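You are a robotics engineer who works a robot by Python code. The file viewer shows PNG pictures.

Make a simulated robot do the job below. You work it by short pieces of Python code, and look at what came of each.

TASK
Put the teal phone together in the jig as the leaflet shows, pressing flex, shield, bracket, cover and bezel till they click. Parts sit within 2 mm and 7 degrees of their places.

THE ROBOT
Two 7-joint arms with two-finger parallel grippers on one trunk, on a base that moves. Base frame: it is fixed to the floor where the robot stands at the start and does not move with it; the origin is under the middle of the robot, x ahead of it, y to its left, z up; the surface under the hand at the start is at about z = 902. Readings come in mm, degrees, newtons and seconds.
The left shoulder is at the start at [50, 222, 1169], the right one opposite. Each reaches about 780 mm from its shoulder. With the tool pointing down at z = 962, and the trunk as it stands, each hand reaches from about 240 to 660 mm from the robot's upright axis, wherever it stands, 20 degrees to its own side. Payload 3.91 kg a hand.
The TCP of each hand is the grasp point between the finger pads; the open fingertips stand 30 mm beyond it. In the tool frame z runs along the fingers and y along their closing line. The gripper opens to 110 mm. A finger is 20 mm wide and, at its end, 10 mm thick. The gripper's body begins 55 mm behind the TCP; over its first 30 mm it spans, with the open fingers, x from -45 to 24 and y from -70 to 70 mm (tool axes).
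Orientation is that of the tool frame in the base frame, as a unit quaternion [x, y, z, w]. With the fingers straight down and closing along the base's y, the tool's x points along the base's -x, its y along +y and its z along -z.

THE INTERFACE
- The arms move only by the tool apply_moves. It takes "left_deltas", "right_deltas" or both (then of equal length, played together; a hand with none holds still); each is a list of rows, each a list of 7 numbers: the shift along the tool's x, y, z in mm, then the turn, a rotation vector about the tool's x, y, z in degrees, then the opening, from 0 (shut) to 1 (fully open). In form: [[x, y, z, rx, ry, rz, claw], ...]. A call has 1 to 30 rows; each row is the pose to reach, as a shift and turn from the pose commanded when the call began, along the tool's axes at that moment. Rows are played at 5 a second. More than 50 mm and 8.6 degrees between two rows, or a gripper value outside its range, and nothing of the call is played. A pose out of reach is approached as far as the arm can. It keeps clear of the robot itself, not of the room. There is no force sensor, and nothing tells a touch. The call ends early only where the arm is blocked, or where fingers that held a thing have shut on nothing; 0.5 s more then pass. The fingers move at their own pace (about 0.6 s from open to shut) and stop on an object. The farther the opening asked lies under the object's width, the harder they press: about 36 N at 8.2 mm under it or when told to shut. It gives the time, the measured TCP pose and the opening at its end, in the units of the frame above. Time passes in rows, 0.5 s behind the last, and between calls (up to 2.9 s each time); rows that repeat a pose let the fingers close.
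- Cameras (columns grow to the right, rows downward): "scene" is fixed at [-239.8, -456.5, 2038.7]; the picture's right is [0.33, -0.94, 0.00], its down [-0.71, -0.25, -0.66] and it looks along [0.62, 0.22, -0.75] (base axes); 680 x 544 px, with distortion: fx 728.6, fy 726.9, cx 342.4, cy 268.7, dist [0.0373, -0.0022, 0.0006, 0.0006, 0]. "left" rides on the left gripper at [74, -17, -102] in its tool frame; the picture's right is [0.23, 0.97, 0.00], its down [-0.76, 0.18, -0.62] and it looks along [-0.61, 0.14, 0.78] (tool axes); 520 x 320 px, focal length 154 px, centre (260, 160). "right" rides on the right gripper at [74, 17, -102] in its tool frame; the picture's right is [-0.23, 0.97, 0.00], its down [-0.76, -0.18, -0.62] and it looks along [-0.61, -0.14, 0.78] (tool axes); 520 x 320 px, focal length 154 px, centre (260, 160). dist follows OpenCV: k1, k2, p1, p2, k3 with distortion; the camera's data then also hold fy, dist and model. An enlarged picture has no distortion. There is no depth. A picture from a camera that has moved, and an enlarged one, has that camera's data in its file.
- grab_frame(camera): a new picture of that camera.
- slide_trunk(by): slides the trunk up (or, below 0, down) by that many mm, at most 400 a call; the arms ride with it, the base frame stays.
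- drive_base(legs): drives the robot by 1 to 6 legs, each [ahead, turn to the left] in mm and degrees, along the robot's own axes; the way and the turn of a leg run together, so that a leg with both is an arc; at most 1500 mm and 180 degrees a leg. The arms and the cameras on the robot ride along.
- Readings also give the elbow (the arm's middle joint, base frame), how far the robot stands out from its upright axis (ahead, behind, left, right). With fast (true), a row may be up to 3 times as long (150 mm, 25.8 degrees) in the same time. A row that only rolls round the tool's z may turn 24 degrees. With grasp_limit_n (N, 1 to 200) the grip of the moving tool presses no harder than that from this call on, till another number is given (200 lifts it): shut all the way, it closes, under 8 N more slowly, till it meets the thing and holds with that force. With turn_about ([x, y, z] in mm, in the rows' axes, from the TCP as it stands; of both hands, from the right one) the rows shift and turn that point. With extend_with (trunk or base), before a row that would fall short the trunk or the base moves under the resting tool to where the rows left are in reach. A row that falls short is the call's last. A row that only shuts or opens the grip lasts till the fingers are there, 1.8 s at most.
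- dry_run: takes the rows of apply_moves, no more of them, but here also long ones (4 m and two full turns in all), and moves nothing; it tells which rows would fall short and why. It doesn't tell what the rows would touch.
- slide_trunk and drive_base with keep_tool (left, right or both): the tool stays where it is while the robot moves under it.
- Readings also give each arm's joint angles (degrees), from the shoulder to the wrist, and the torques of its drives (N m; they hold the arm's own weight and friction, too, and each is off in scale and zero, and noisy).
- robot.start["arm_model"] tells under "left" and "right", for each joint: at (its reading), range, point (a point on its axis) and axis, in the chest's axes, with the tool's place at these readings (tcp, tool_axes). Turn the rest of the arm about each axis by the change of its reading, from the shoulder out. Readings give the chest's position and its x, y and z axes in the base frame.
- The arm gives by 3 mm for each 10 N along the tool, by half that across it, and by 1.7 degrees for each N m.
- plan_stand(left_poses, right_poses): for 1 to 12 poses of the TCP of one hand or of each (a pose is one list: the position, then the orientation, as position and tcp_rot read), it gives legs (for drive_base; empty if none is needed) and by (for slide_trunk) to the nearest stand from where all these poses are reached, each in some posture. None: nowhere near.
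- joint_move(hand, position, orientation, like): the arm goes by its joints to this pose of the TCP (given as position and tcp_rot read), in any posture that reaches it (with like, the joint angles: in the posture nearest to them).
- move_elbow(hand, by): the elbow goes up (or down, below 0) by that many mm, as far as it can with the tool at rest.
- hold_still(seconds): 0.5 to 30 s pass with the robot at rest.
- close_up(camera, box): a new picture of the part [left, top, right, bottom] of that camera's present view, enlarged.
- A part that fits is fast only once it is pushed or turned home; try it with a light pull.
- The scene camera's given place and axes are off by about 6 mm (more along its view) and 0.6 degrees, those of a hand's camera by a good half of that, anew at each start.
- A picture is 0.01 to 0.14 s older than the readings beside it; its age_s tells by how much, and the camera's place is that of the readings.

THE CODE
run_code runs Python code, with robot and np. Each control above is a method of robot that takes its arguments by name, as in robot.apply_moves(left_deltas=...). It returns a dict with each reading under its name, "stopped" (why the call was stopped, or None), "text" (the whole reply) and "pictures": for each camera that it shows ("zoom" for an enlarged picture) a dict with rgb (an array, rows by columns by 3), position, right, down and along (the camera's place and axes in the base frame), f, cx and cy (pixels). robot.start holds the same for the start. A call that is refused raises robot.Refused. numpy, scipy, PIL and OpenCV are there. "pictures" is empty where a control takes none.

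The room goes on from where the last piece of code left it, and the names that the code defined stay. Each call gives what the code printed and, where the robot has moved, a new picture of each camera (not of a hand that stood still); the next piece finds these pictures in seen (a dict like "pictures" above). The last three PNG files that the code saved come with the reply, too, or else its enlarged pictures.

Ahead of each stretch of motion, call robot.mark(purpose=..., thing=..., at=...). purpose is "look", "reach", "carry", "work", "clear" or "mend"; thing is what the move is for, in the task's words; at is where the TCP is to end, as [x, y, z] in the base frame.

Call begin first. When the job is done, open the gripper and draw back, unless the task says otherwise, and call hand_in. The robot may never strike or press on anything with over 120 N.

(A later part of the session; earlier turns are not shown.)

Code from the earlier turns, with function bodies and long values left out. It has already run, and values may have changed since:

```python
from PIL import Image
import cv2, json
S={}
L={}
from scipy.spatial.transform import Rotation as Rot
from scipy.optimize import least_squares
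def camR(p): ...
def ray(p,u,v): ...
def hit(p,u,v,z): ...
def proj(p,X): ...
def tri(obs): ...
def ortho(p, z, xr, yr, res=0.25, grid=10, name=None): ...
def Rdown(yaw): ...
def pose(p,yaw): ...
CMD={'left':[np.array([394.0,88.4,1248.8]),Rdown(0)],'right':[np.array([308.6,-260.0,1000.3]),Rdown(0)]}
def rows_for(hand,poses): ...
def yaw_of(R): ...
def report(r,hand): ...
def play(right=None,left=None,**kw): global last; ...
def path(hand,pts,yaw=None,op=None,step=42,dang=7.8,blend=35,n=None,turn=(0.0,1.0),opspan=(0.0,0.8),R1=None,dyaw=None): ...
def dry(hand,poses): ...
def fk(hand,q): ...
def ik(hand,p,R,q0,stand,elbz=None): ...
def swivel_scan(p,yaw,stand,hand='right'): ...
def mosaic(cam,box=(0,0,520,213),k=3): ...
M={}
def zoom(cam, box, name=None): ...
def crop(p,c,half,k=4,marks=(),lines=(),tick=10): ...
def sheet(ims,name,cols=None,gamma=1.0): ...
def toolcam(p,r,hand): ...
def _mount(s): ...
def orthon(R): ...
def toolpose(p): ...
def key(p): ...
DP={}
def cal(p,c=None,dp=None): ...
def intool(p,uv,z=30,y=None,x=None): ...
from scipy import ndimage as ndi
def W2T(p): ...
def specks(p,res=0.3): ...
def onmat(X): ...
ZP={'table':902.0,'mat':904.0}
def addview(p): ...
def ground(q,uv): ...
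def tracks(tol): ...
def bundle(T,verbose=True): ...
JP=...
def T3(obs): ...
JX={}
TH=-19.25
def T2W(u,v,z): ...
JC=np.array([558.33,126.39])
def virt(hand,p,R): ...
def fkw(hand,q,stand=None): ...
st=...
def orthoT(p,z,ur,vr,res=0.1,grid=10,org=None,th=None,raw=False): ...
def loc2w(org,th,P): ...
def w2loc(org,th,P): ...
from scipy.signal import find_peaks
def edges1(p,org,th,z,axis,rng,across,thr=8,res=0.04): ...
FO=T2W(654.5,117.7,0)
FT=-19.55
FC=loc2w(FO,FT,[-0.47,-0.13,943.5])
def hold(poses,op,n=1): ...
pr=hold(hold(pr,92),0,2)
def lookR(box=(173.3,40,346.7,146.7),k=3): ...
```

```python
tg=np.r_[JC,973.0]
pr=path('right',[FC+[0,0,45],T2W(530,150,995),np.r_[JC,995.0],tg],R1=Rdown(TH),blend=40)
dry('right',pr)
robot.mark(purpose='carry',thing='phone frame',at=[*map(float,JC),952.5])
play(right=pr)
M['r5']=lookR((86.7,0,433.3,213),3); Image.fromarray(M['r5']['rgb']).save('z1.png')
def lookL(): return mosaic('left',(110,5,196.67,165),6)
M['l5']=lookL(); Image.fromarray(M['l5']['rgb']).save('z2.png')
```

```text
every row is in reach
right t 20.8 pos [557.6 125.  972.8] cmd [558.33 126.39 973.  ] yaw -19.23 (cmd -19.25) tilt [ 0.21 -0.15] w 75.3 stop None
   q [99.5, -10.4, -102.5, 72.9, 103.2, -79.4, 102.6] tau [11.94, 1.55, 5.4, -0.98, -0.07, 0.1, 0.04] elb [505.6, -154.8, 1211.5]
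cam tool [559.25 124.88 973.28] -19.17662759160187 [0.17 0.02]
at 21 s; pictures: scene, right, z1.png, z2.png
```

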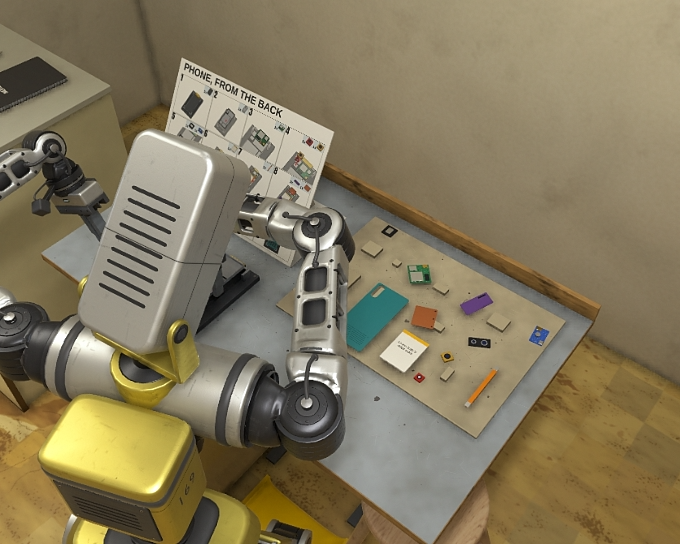

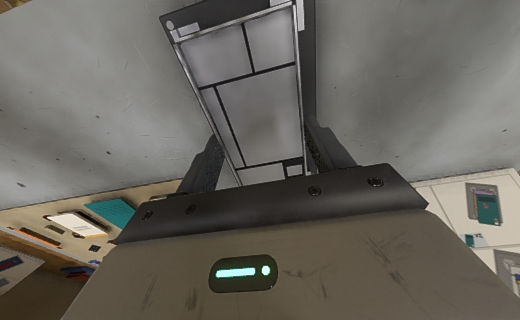

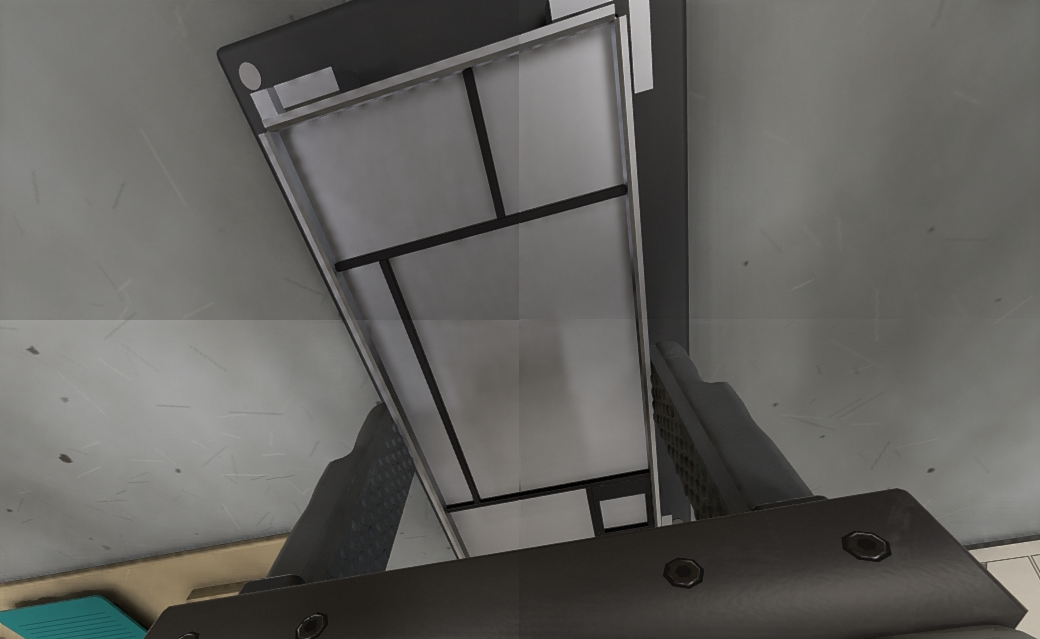

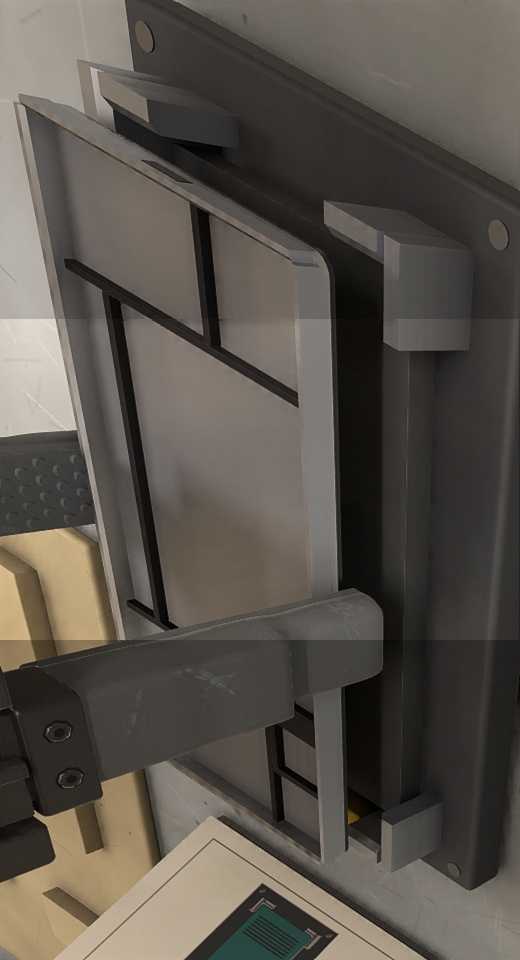

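```python
def PT(x):  # pose vector (x,y,z,yaw,rx,ry) -> R,t ; rx, ry about the part's own axes
    return (Rot.from_euler('z',x[3],degrees=True)*Rot.from_rotvec([x[4],x[5],0],degrees=True)).as_matrix(),np.array(x[:3],float)
def find_edges(q,A,B,inward,r,pol=0,n=None,thr=4,colour=None):
    """A,B world ends; inward: world direction to the inside; pol +1 inside brighter, -1 inside darker"""
    Ln=np.linalg.norm(B-A); n=n or int(np.clip(Ln/2.0,4,24)); s=(np.arange(n)+0.5)/n; X=A+s[:,None]*(B-A)
    uv=proj(q,X); tg=proj(q,B)-proj(q,A); lp=np.linalg.norm(tg); tg/=lp; nr=np.array([-tg[1],tg[0]])
    if (proj(q,X[n//2]+inward*0.1)-uv[n//2])@nr<0: nr=-nr
    a=np.arange(-r-3,r+3.01,0.25); hw=min(4,lp/n/2); b=np.linspace(-hw,hw,7)
    G=(uv[:,None,None,:]+a[None,None,:,None]*nr+b[None,:,None,None]*tg).astype(np.float32); H,W=q['rgb'].shape[:2]
    im=cv2.remap(q['rgb'],G[...,0].reshape(-1,len(a)),G[...,1].reshape(-1,len(a)),cv2.INTER_CUBIC).reshape(n,7,len(a),3).astype(float).mean(1)
    g=ndi.gaussian_filter1d(im,2.5,axis=1,order=1)*4
    if colour is not None: m=g@np.asarray(colour,float)
    else: m=np.linalg.norm(g,axis=2)/1.73 if pol==0 else g.mean(2)*pol
    out=[]
    for i in range(n):
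        if not(r+4<uv[i,0]<W-r-4 and r+4<uv[i,1]<H-r-4): continue
        if 'mask' in q and not q['mask'][int(uv[i,1]),int(uv[i,0])]: continue
        mm=m[i]*np.exp(-0.5*(a/(1.3*r))**2); mm[np.abs(a)>r]=-1; j=int(np.argmax(mm))
        while 0<j<len(a)-1 and m[i,j+1]>m[i,j]: j+=1
        while 0<j<len(a)-1 and m[i,j-1]>m[i,j]: j-=1
        if m[i,j]<thr or abs(a[j])>=r: continue
        d=m[i,j-1]-2*m[i,j]+m[i,j+1]; o=a[j]+(0.125*(m[i,j-1]-m[i,j+1])/d if d<0 else 0)
        out.append((s[i],uv[i]+o*nr,nr))
    return out
def fit(model,x0,qs,sig,radii=(10,5,3,2),prior=None,verbose=True,tag=''):
    """model(x,cam_in_part_axes)-> list of (A,B,inward,pol); x[:6] is the pose; sig: prior sigmas (0 = fixed)"""
    x=np.array(x0,float); sig=np.array(sig,float); fr=sig>0; xp=x.copy() if prior is None else np.array(prior,float)
    for r in radii:
        R,t=PT(x); obs=[]
        for q in qs:
            cam=R.T@(q['position']-t); segs=model(x,cam); I=[];Sg=[];U=[];N=[]
            for k,(A,B,inw,pol) in enumerate(segs):
                kw={'colour':pol} if not np.isscalar(pol) else {'pol':pol}
                for s,uv,nr in find_edges(q,R@np.array(A,float)+t,R@np.array(B,float)+t,R@np.array(inw,float),r,**kw): I.append(k);Sg.append(s);U.append(uv);N.append(nr)
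            if I: obs.append((q,cam,np.array(I),np.array(Sg),np.array(U),np.array(N)))
        def res(y,full=True):
            xx=x.copy(); xx[fr]=y; R,t=PT(xx); out=[]
            for q,cam,I,Sg,U,N in obs:
                segs=model(xx,cam); A=np.array([s[0] for s in segs],float)[I]; B=np.array([s[1] for s in segs],float)[I]
                out.append(((proj(q,(A+(B-A)*Sg[:,None])@R.T+t)-U)*N).sum(1))
            if not full: return out
            e=np.concatenate(out); c=max(0.4,r/5); e=np.sign(e)*np.sqrt(np.log1p((e/c)**2))*c/0.6
            return np.r_[e,(y-xp[fr])/sig[fr]]
        s=least_squares(res,x[fr]); x[fr]=s.x
    e=res(x[fr],False); sd=np.zeros(len(x)); sd[fr]=np.sqrt(np.diag(np.linalg.inv(s.jac.T@s.jac)))
    if verbose: print(tag,'fit',x,'sd',sd,'n/med',[(len(k),round(float(np.median(np.abs(k))),2)) for k in e])
    return x
RIBS=[(-52,-50,-36,36),(32,34,-36,36),(-50,32,-25,-23),(-79,-52,6,8),(34,79,14,16)]
def pocket_segs(u0,u1,v0,v1,cam,sides,m=2.0):
    S_=[]; e=0.05
    if 'b' in sides: z=0 if cam[0]>u0 else 2.5; S_.append(((u0-e,v0+m,z),(u0-e,v1-m,z),(1,0,0),1))
    if 't' in sides: z=0 if cam[0]<u1 else 2.5; S_.append(((u1+e,v0+m,z),(u1+e,v1-m,z),(-1,0,0),1))
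    if 'r' in sides: z=0 if cam[1]>v0 else 2.5; S_.append(((u0+m,v0-e,z),(u1-m,v0-e,z),(0,1,0),1))
    if 'l' in sides: z=0 if cam[1]<v1 else 2.5; S_.append(((u0+m,v1+e,z),(u1-m,v1+e,z),(0,-1,0),1))
    return S_
POCK={'gold':(59,79,16,36,'br'),'red':(41,57,18,34,'btlr'),'main':(34,79,-36,14,'bl'),'batt':(-50,32,-23,36,'btr'),'chan':(-50,32,-36,-25,'l'),'spk':(-79,-52,8,36,'tr'),'blue':(-79,-52,-36,6,'tl')}
EMPTY=set(POCK)
def frame_model(x,cam):
    S_=[]
    for k in sorted(EMPTY): u0,u1,v0,v1,sd=POCK[k]; S_+=pocket_segs(u0,u1,v0,v1,cam,sd)
    return S_
def rect(l,w,z=0,c=(0,0)): return np.array([[c[0]+a*l/2,c[1]+b*w/2,z] for a,b in ((1,1),(1,-1),(-1,-1),(-1,1),(1,1))],float)
def frame_lines(): return [rect(162,76,5.4)]+[rect(u1-u0,v1-v0,2.5,((u0+u1)/2,(v0+v1)/2)) for u0,u1,v0,v1,_ in POCK.values()]
def draw(q,items,c=None,half=None,k=1):
    ls=[]
    for x,lines,col in items:
        R,t=PT(x); ls+=[(proj(q,np.array(l)@R.T+t),col) for l in lines]
    H,W=q['rgb'].shape[:2]
    if c is None: c=(W//2,H//2); half=(W//2,H//2)
    elif len(c)==3: c=proj(q,c)
    return crop(q,c,half,k,lines=ls,tick=50)
TR=tracks(1.0); LM=np.array(st['X'][:len(TR)])
for k,v in JP.items(): JX[k]=T3(v)[0]
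JC=((JX['screwTL']+JX['screwBR'])/2)[:2]; d=JX['screwTL']-JX['screwBL']; print(JC,np.degrees(np.arctan2(d[1],d[0])),JX['bedTR'],JX['bedTL'])
def solve_cam(p,Xs,UV,sig=(.7,.7,.7,.1,.1,.1),m=np.zeros(6),px=0.5):
    f=lambda dp: np.r_[((proj(cal(p,dp=dp),Xs)-UV)/px).ravel(),(dp-m)/np.array(sig)]
    s=least_squares(f,DP.get(key(p),m),loss='soft_l1'); DP[key(p)]=s.x
    return np.linalg.norm(proj(cal(p),Xs)-UV,axis=1)
def localize(p,verbose=True):
    if 'sp' not in p: p['sp']=specks(p)
    for tol in (4,1.2):
        q=cal(p); Xs=[];UV=[]
        for uv,a in p['sp']:
            d=np.linalg.norm(LM-ground(q,uv),axis=1); i=d.argmin()
            if d[i]<tol: Xs.append(LM[i]);UV.append(uv)
        if len(Xs)<2: print('too few specks'); return cal(p)
        e=solve_cam(p,np.array(Xs),np.array(UV))
    q=cal(p)
    if verbose: print('localized',len(Xs),'px',np.median(e).round(2),'tool',q['tp'],'yaw %.2f'%yaw_of(Rot.from_matrix(q['Rt'])),'tilt',np.degrees(q['Rt'][:2,2]),'- cmd',q['tp']-CMD[p['cam']][0])
    return q
LREF=cal(M['l2'])
LANCH=[JX[k] for k in ('screwBR','screwBL','screwTL','postBRout','postBLout','postBLend')]+[np.array([686.75,-6.66,905.39])]+[hit(LREF,*uv,z) for uv,z in (((1130,918),916),((1130,380),917),((940,965),930))]
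def fixL(p,verbose=True):
    Xs=[];UV=[];sh=[]
    g0=cv2.cvtColor(LREF['rgb'],cv2.COLOR_RGB2GRAY).astype(np.float32); g1=cv2.cvtColor(p['rgb'],cv2.COLOR_RGB2GRAY).astype(np.float32)
    for X in LANCH:
        u0=proj(LREF,X); u1=u0-[LREF['cx']-p['cx'],LREF['cy']-p['cy']]
        if not(14<u1[0]<g1.shape[1]-14 and 14<u1[1]<g1.shape[0]-14): continue
        a=cv2.getRectSubPix(g0,(31,37),tuple(map(float,u0))); b=cv2.getRectSubPix(g1,(47,53),tuple(map(float,u1)))
        m=cv2.matchTemplate(b,a,cv2.TM_CCOEFF_NORMED); j,i=np.unravel_index(m.argmax(),m.shape)
        if m.max()<0.88 or not(0<i<16 and 0<j<16): continue
        s=np.array([i-8+0.5*(m[j,i-1]-m[j,i+1])/(m[j,i-1]-2*m[j,i]+m[j,i+1]),j-8+0.5*(m[j-1,i]-m[j+1,i])/(m[j-1,i]-2*m[j,i]+m[j+1,i])])
        Xs.append(X);UV.append(u1+s);sh.append(s)
    q=dict(p); q.update({k:LREF[k] for k in ('position','right','down','along')})
    if len(Xs)>=2:
        s=least_squares(lambda d:np.r_[((proj(q|{'position':LREF['position']+d},np.array(Xs))-np.array(UV))/0.3).ravel(),d/0.5],np.zeros(3),loss='soft_l1'); q['position']=LREF['position']+s.x
        if verbose: print('left cam shift',s.x,'px',np.round(sh,1).tolist())
    return q
qr=localize(M['r5']); ql=fixL(M['l5'])
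x0=[*qr['tp'][:2],qr['tp'][2]-24.5,TH,0,0]
xr=fit(frame_model,x0,[qr],[2,2,2,1,.5,.5]); xl=fit(frame_model,x0,[ql],[2,2,2,1,.5,.5]); xf=fit(frame_model,x0,[qr,ql],[2,2,2,1,.5,.5])
print('offset from jig',w2loc(JC,TH,xf[:3]))
```

```text
[558.41 126.32] -19.24020024411312 [620.38  67.78 924.9 ] [643.69 133.49 924.38]
localized 9 px 0.08 tool [558.24 125.14 973.39] yaw -19.18 tilt [ 0.14 -0.07] - cmd [-0.09 -1.25  0.39]
left cam shift [ 0.11 -0.22 -0.42] px [[-2.2, -0.6], [-0.8, -1.1], [-0.2, 0.1], [-2.1, -0.7], [-0.9, -1.1], [-0.8, 0.8], [-0.2, -0.1], [-0.0, 1.0]]
 fit [557.69 125.23 948.85 -19.07   0.24  -0.19] sd [0.03 0.04 0.11 0.02 0.13 0.13] n/med [(203, 0.1)]
 fit [557.78 124.59 948.37 -18.98  -0.21  -0.25] sd [0.04 0.21 0.13 0.07 0.06 0.05] n/med [(185, 0.27)]
 fit [557.7  125.22 948.75 -19.08  -0.14  -0.16] sd [0.02 0.02 0.02 0.02 0.05 0.02] n/med [(205, 0.14), (187, 0.31)]
offset from jig [ -0.3   -1.27 948.75]
at 21 s; pictures: none, as the robot has not moved
```

```python
p0=CMD['right'][0]; d=np.r_[JC-xf[:2],0]; Rn=Rdown(TH-0.15)
pr=[(p0+d+[0,0,-dz],Rn,0) for dz in (2,5,9,13,17,20,21.6)]
play(right=pr)
M['r6']=lookR((86.7,0,433.3,213),3); M['l6']=lookL()
qr=localize(M['r6']); ql=fixL(M['l6'])
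xf=fit(frame_model,[*JC,927.7,TH,0,0],[qr,ql],[2,2,2,1,.5,.5]); print(w2loc(JC,TH,xf[:3]))
sheet([draw(ql,[(xf,frame_lines(),(255,0,0,120))])],'z2.png')
```

```text
right t 22.6 pos [558.2 127.8 952.1] cmd [559.03 127.49 951.4 ] yaw -19.34 (cmd -19.40) tilt [-0.11  0.02] w 75.3 stop None
   q [97.1, -11.0, -103.9, 71.9, 101.6, -77.8, 102.5] tau [11.01, 1.13, 4.69, -0.53, -0.02, 0.14, 0.09] elb [508.8, -149.3, 1199.2]
cam tool [559.94 125.85 953.28] -19.3191172600262 [-0.    0.03]
localized 7 px 0.14 tool [559.08 126.66 952.69] yaw -19.29 tilt [-0.02  0.  ] - cmd [ 0.04 -0.84  1.29]
left cam shift [-0.15 -0.08 -0.22] px [[-1.3, 1.2], [-0.3, 0.4], [-0.2, 0.2], [-1.0, 1.1], [0.1, 0.7], [-0.7, 0.8], [0.2, 0.3], [0.1, 0.9]]
 fit [558.45 126.78 928.13 -19.17  -0.11   0.03] sd [0.02 0.02 0.03 0.02 0.06 0.03] n/med [(205, 0.16), (187, 0.33)]
[ -0.11   0.44 928.13]
at 23 s; pictures: scene, right, z2.png
```

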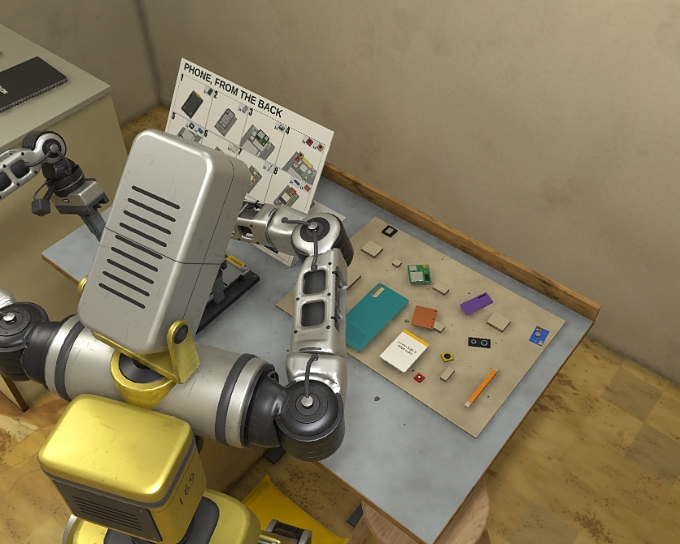

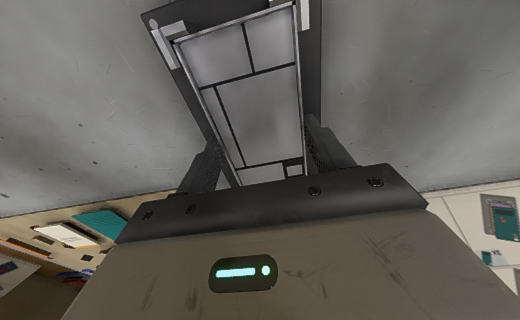

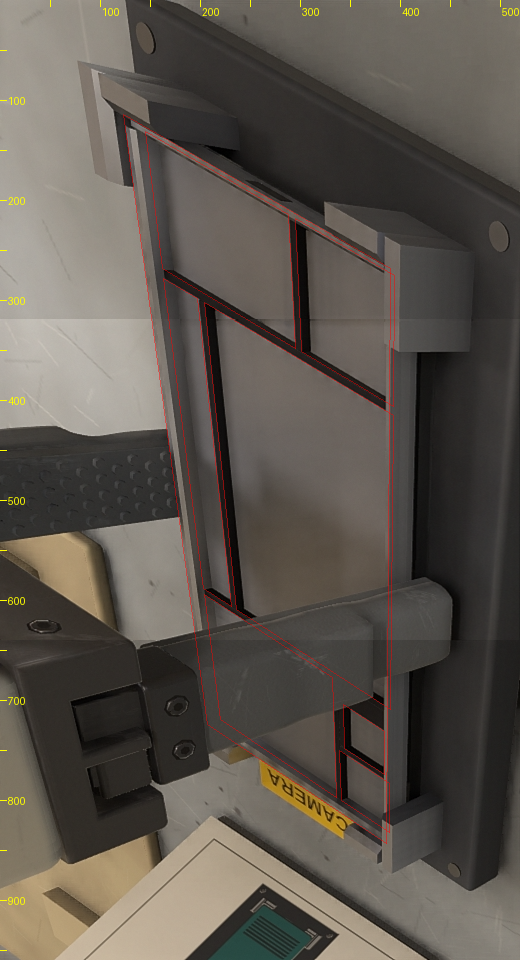

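```python
def szoom(X,name=None):
    q=cal(robot.start['pictures']['scene']|{'cam':'scene'}); u,v=proj(q,X)
    return zoom('scene',[u-56.6,v-45.3,u+56.6,v+45.3],name)
G0={'spk':(S['a'],237,114),'blue':(S['c'],535,277),'main':(S['a'],416,374),'purple':(S['b'],490,172),'shield':(S['b'],176,255),'bezel':(S['b'],508,407),'gold':(S['b'],314,490),'flex':(S['d'],494,340),'red':(M['r3'],572,576),'batt':(M['r3'],790,640),'cover':(M['r3'],1170,640)}
SP={};P0={}
for k,(p,u,v) in G0.items():
    P0[k]=hit(cal(p),u,v,917 if k in('flex','batt','cover') else 911); SP[k]=szoom(P0[k]); print(k,P0[k],W2T(P0[k]))
def pv(k,p,z,h=35,res=0.14): return orthoT(p,z,(-h,h),(-h,h),res,10,P0[k])
sheet([pv(k,p,911) for k in('main','blue','spk') for p in (SP[k],M['r3'],M['l2'])],'o1.png',3)
sheet([pv(k,p,911,25,0.1) for k in('gold','red','bezel') for p in (SP[k],M['r3'],M['r2h'])],'o2.png',3)
sheet([pv(k,p,912,45,0.2) for k in('shield','purple') for p in (SP[k],M['r3'],M['r2h'],M['l2'])],'o3.png',4)
```

```text
spk [ 854.23 -172.05  911.  ] [863.19 119.21]
blue [ 677.82 -525.49  911.  ] [ 813.18 -272.64]
main [ 754.43 -266.87  911.  ] [800.24  -3.22]
purple [ 716.49 -395.47  911.  ] [ 806.81 -137.14]
shield [ 647.78 -306.75  911.  ] [712.7  -76.03]
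bezel [ 624.1  -421.77  911.  ] [ 728.26 -192.42]
gold [ 572.39 -371.7   911.  ] [ 662.93 -162.2 ]
flex [ 524.83 -447.34  917.  ] [ 642.97 -249.29]
red [ 508.87 -335.3   911.  ] [ 590.96 -148.78]
batt [ 551.96 -296.62  917.  ] [618.89 -98.06]
cover [ 609.22 -206.87  917.  ] [643.36   5.55]
at 23 s; pictures: o1.png, o2.png, o3.png
```

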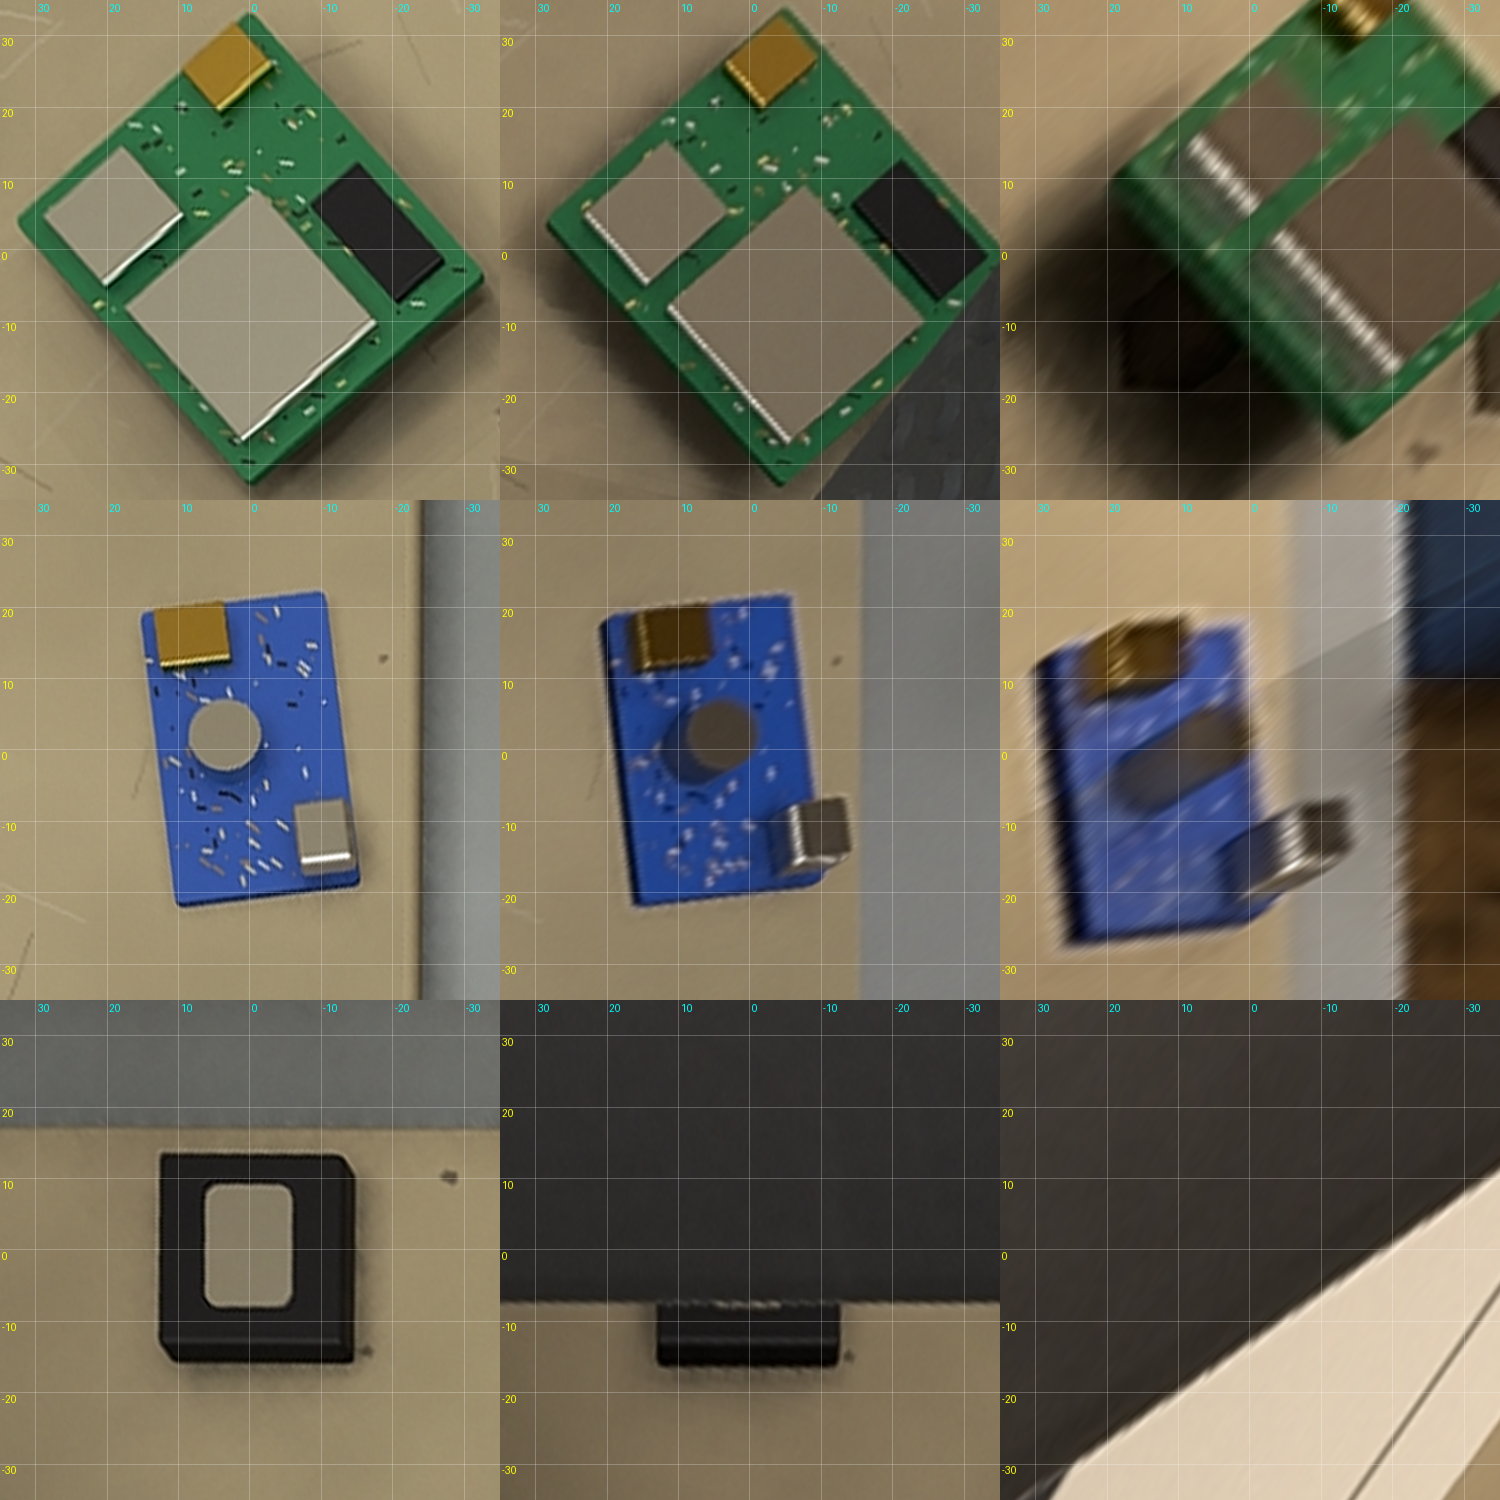

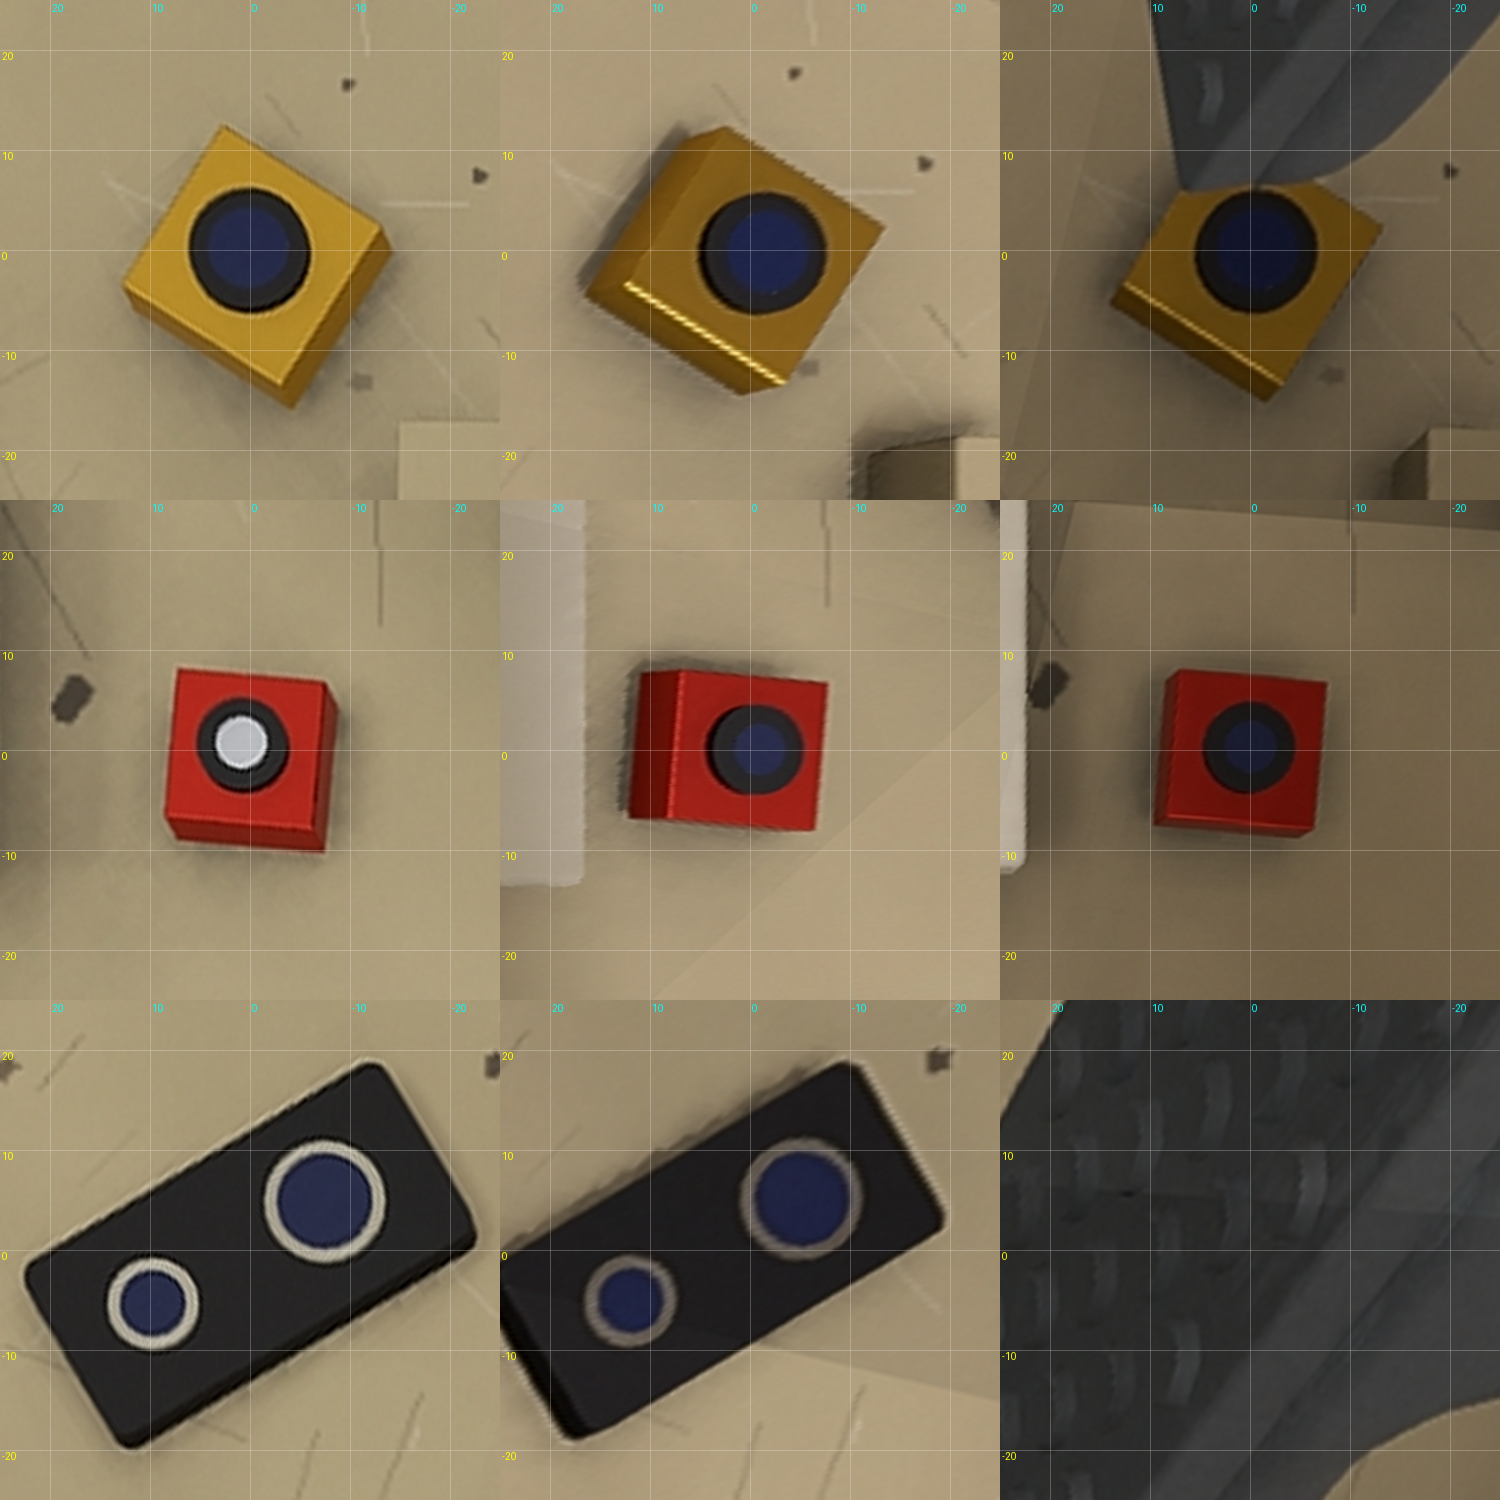

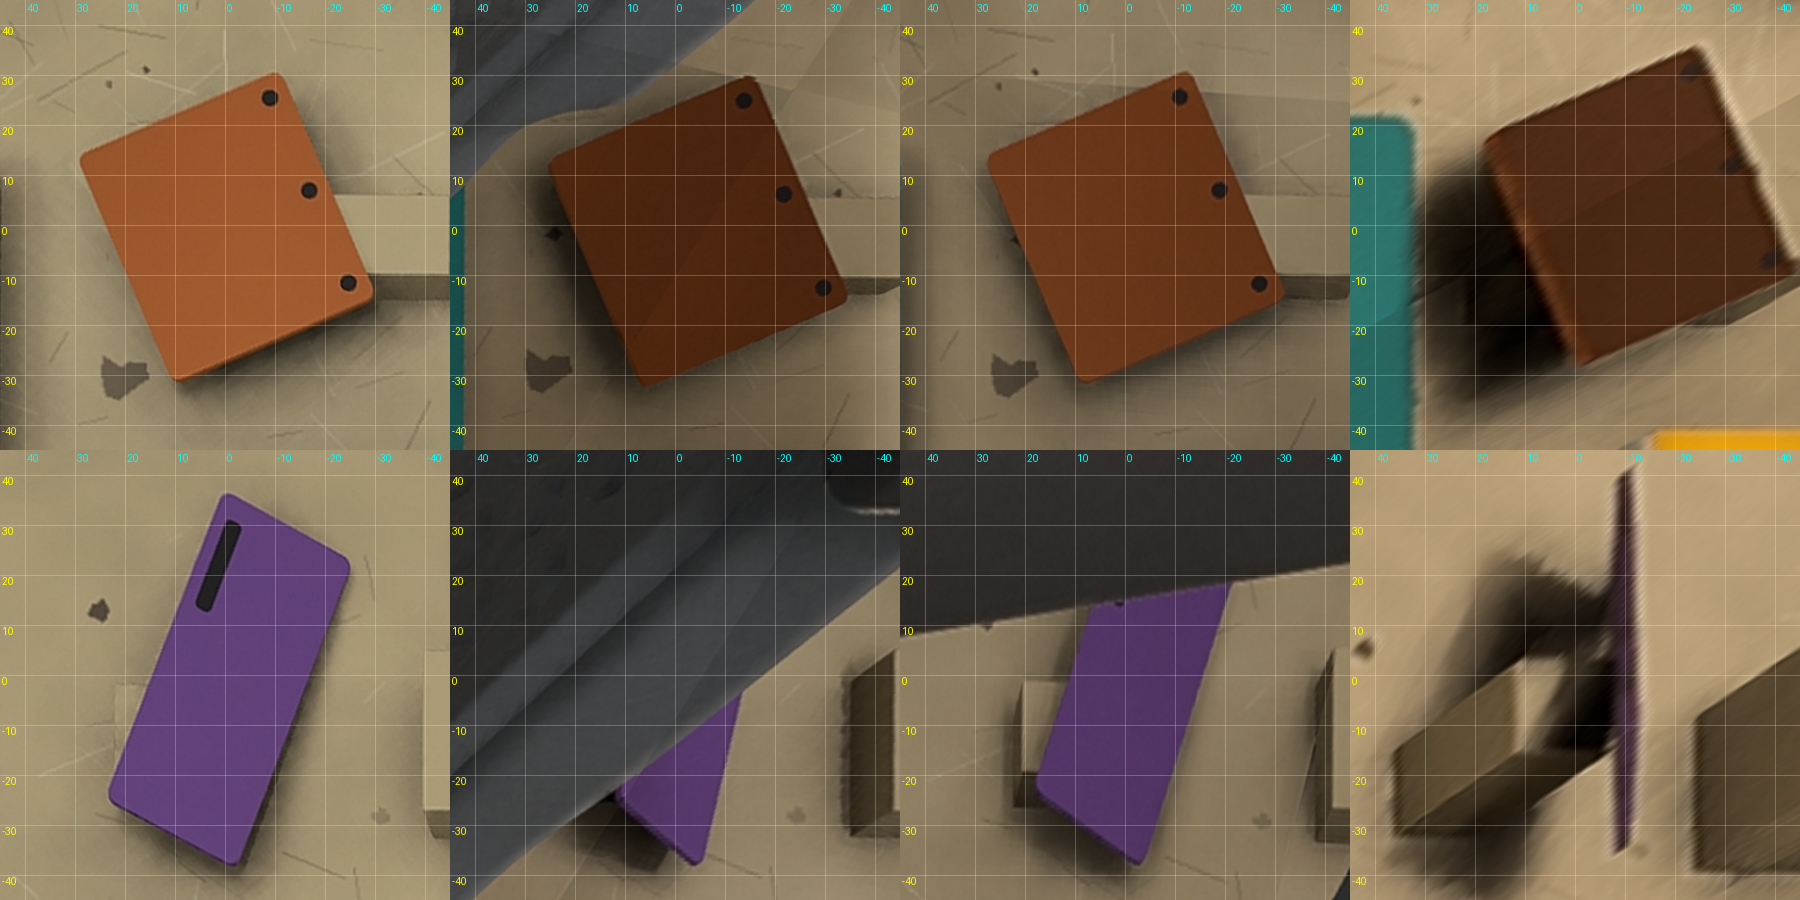

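```python
def box_segs(l,w,z0,z1,cam,pol,c=(0,0),m=2.0,sides='tblr',top=False):
    S_=[]; u0,u1,v0,v1=c[0]-l/2,c[0]+l/2,c[1]-w/2,c[1]+w/2
    if 't' in sides: z=z0 if cam[0]>u1 and not top else z1; S_.append(((u1,v0+m,z),(u1,v1-m,z),(-1,0,0),pol))
    if 'b' in sides: z=z0 if cam[0]<u0 and not top else z1; S_.append(((u0,v0+m,z),(u0,v1-m,z),(1,0,0),pol))
    if 'l' in sides: z=z0 if cam[1]>v1 and not top else z1; S_.append(((u0+m,v1,z),(u1-m,v1,z),(0,-1,0),pol))
    if 'r' in sides: z=z0 if cam[1]<v0 and not top else z1; S_.append(((u0+m,v0,z),(u1-m,v0,z),(0,1,0),pol))
    return S_
POL={'main':(-0.7,0.7,0),'blue':(-0.7,0,0.7),'spk':-1,'gold':(0.4,0.2,-0.9),'red':(0.6,-0.8,0),'bezel':-1,'shield':(0.6,-0.8,0),'purple':(0,-0.7,0.7),'batt':1,'cover':(-0.8,0.3,0.4),'flex':(0.6,0,-0.8)}
def boxm(k,m=2.5,**kw): return lambda x,cam: box_segs(x[6],x[7],0,x[8],cam,POL[k],m=m,**kw)
def init(k,du,dv,z,yaw,l,w,h,rx=0,ry=0):
    c=P0[k]+T2W(du,dv,0); return [c[0],c[1],z,TH+yaw,rx,ry,l,w,h]
ZM=ZP['mat']; X={}
c3,c2,c1,cl=cal(M['r3']),cal(M['r2h']),cal(M['r1']),cal(M['l2'])
sg=[3,3,2,3,1,1,2,2,.7]; sgm=[3,3,.15,3,0,0,2,2,1]
X['main']=fit(boxm('main'),init('main',-3.5,-2.7,915.2,131,43.6,48.6,1),[cal(SP['main']),c3,cl],sg,tag='main')
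X['blue']=fit(boxm('blue'),init('blue',2,0.7,ZM,97,25.6,40.6,1),[cal(SP['blue']),c3,cl],sgm,(6,4,3,2),tag='blue')
X['spk']=fit(boxm('spk'),init('spk',0,0,ZM,90,25.6,26.6,3.8),[cal(SP['spk'])],[3,3,0,3,0,0,.1,.1,1],(6,4,3,2),tag='spk')
X['gold']=fit(boxm('gold',1.5),init('gold',-0.6,-0.4,ZM,-33,18.7,18.7,3.8),[cal(SP['gold']),c3],sgm,(6,4,3,2),tag='gold')
X['red']=fit(boxm('red',1.5),init('red',0,0.3,ZM,-5,14.7,14.7,3.8),[cal(SP['red']),c3,c2],sgm,(6,4,3,2),tag='red')
X['bezel']=fit(boxm('bezel'),init('bezel',1.2,0.7,ZM,-60,41,21,1.5),[cal(SP['bezel']),c3],sgm,(6,4,3,2),tag='bezel')
X['shield']=fit(boxm('shield'),init('shield',-3.5,-2.3,915.2,-67.5,43.6,48.6,0.8),[cal(SP['shield']),c3,c2],sg,tag='shield')
X['batt']=fit(boxm('batt',3,top=True),init('batt',-3,0,915.2,0,80.6,57.6,4),[cal(SP['batt']),c3,c2],sg,(25,10,5,3,2),tag='batt')
X['cover']=fit(boxm('cover',6),init('cover',3,0,915.2,0,160,74,1),[cal(SP['cover']),c3,c2,cl],[8,8,2,3,1,1,5,5,.7],(25,10,5,3,2),tag='cover')
X['purple']=fit(boxm('purple'),init('purple',-3,-1,912.5,-112,25.6,68,1,-4,18),[cal(SP['purple']),cal(L['b']),c2,cl],[3,3,3,5,10,10,2,3,.5],(10,6,4,3,2),tag='purple')
def blines(x): return [rect(x[6],x[7],0),rect(x[6],x[7],x[8])]
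sheet([draw(q,[(X[k],blines(X[k]),(255,255,0,150))],X[k][:3],(h,h),240/h) for k,q,h in (('purple',cal(SP['purple']),120),('purple',cal(L['b']),48),('purple',c2,80),('purple',cl,80),('main',cal(SP['main']),120),('main',c3,120),('batt',c3,240),('batt',cl,160))],'o1.png',4)
sheet([orthoT(p,916.5,(-60,60),(-14,14),0.1,10,P0['flex']) for p in (SP['flex'],M['r1'],M['r2h'],M['r3'],M['l2'])],'o2.png')
```

```text
main fit [ 750.54 -267.74  915.01  112.43    0.13   -0.2    44.01   48.92    1.06] sd [0.04 0.03 0.1  0.12 0.17 0.22 0.07 0.1  0.17] n/med [(75, 0.08), (70, 0.17), (70, 0.29)]
blue fit [ 680.61 -525.8   907.56   77.8     0.      0.     26.1    41.09    0.61] sd [0.06 0.04 0.05 0.18 0.   0.   0.07 0.13 0.08] n/med [(52, 0.11), (48, 0.29), (50, 0.18)]
spk fit [ 854.9  -172.03  907.17   70.37    0.      0.     25.6    26.59    3.38] sd [0.1  0.06 0.   0.39 0.   0.   0.08 0.09 0.15] n/med [(40, 0.02)]
gold fit [ 571.8  -371.7   907.31  -51.65    0.      0.     18.93   18.92    3.91] sd [0.04 0.05 0.12 0.37 0.   0.   0.16 0.18 0.23] n/med [(28, 0.1), (28, 0.11)]
red fit [ 509.09 -334.88  907.22  -24.4     0.      0.     14.81   14.85    3.97] sd [0.04 0.05 0.1  0.45 0.   0.   0.1  0.12 0.17] n/med [(20, 0.14), (20, 0.17), (18, 0.06)]
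bezel fit [ 625.67 -421.59  907.16  -78.52    0.      0.     42.02   19.91    2.22] sd [0.03 0.05 0.07 0.14 0.   0.   0.1  0.07 0.12] n/med [(50, 0.09), (50, 0.11)]
shield fit [ 644.54 -307.31  914.98  -86.25    0.02    0.07   44.11   49.05    0.87] sd [0.03 0.02 0.09 0.08 0.16 0.17 0.06 0.08 0.15] n/med [(82, 0.06), (82, 0.07), (82, 0.11)]
batt fit [ 548.81 -292.54  914.12  -19.43    0.2    -2.75   73.75   58.45    3.87] sd [0.04 0.03 0.66 0.05 0.14 0.12 0.05 0.06 0.66] n/med [(89, 0.24), (68, 0.14), (95, 0.24)]
cover fit [ 611.4  -205.9   916.    -19.49    0.03    0.    162.1    76.05    0.28] sd [0.03 0.02 0.07 0.02 0.06 0.03 0.06 0.05 0.11] n/med [(75, 0.15), (84, 0.07), (89, 0.08), (91, 0.18)]
purple fit [ 713.38 -396.21  914.77 -127.81   -5.36   16.11   26.45   71.05   -0.72] sd [0.05 0.04 0.06 0.07 0.09 0.24 0.06 0.14 0.12] n/med [(68, 0.07), (68, 0.35), (49, 0.16), (65, 0.18)]
at 23 s; pictures: o1.png, o2.png
```

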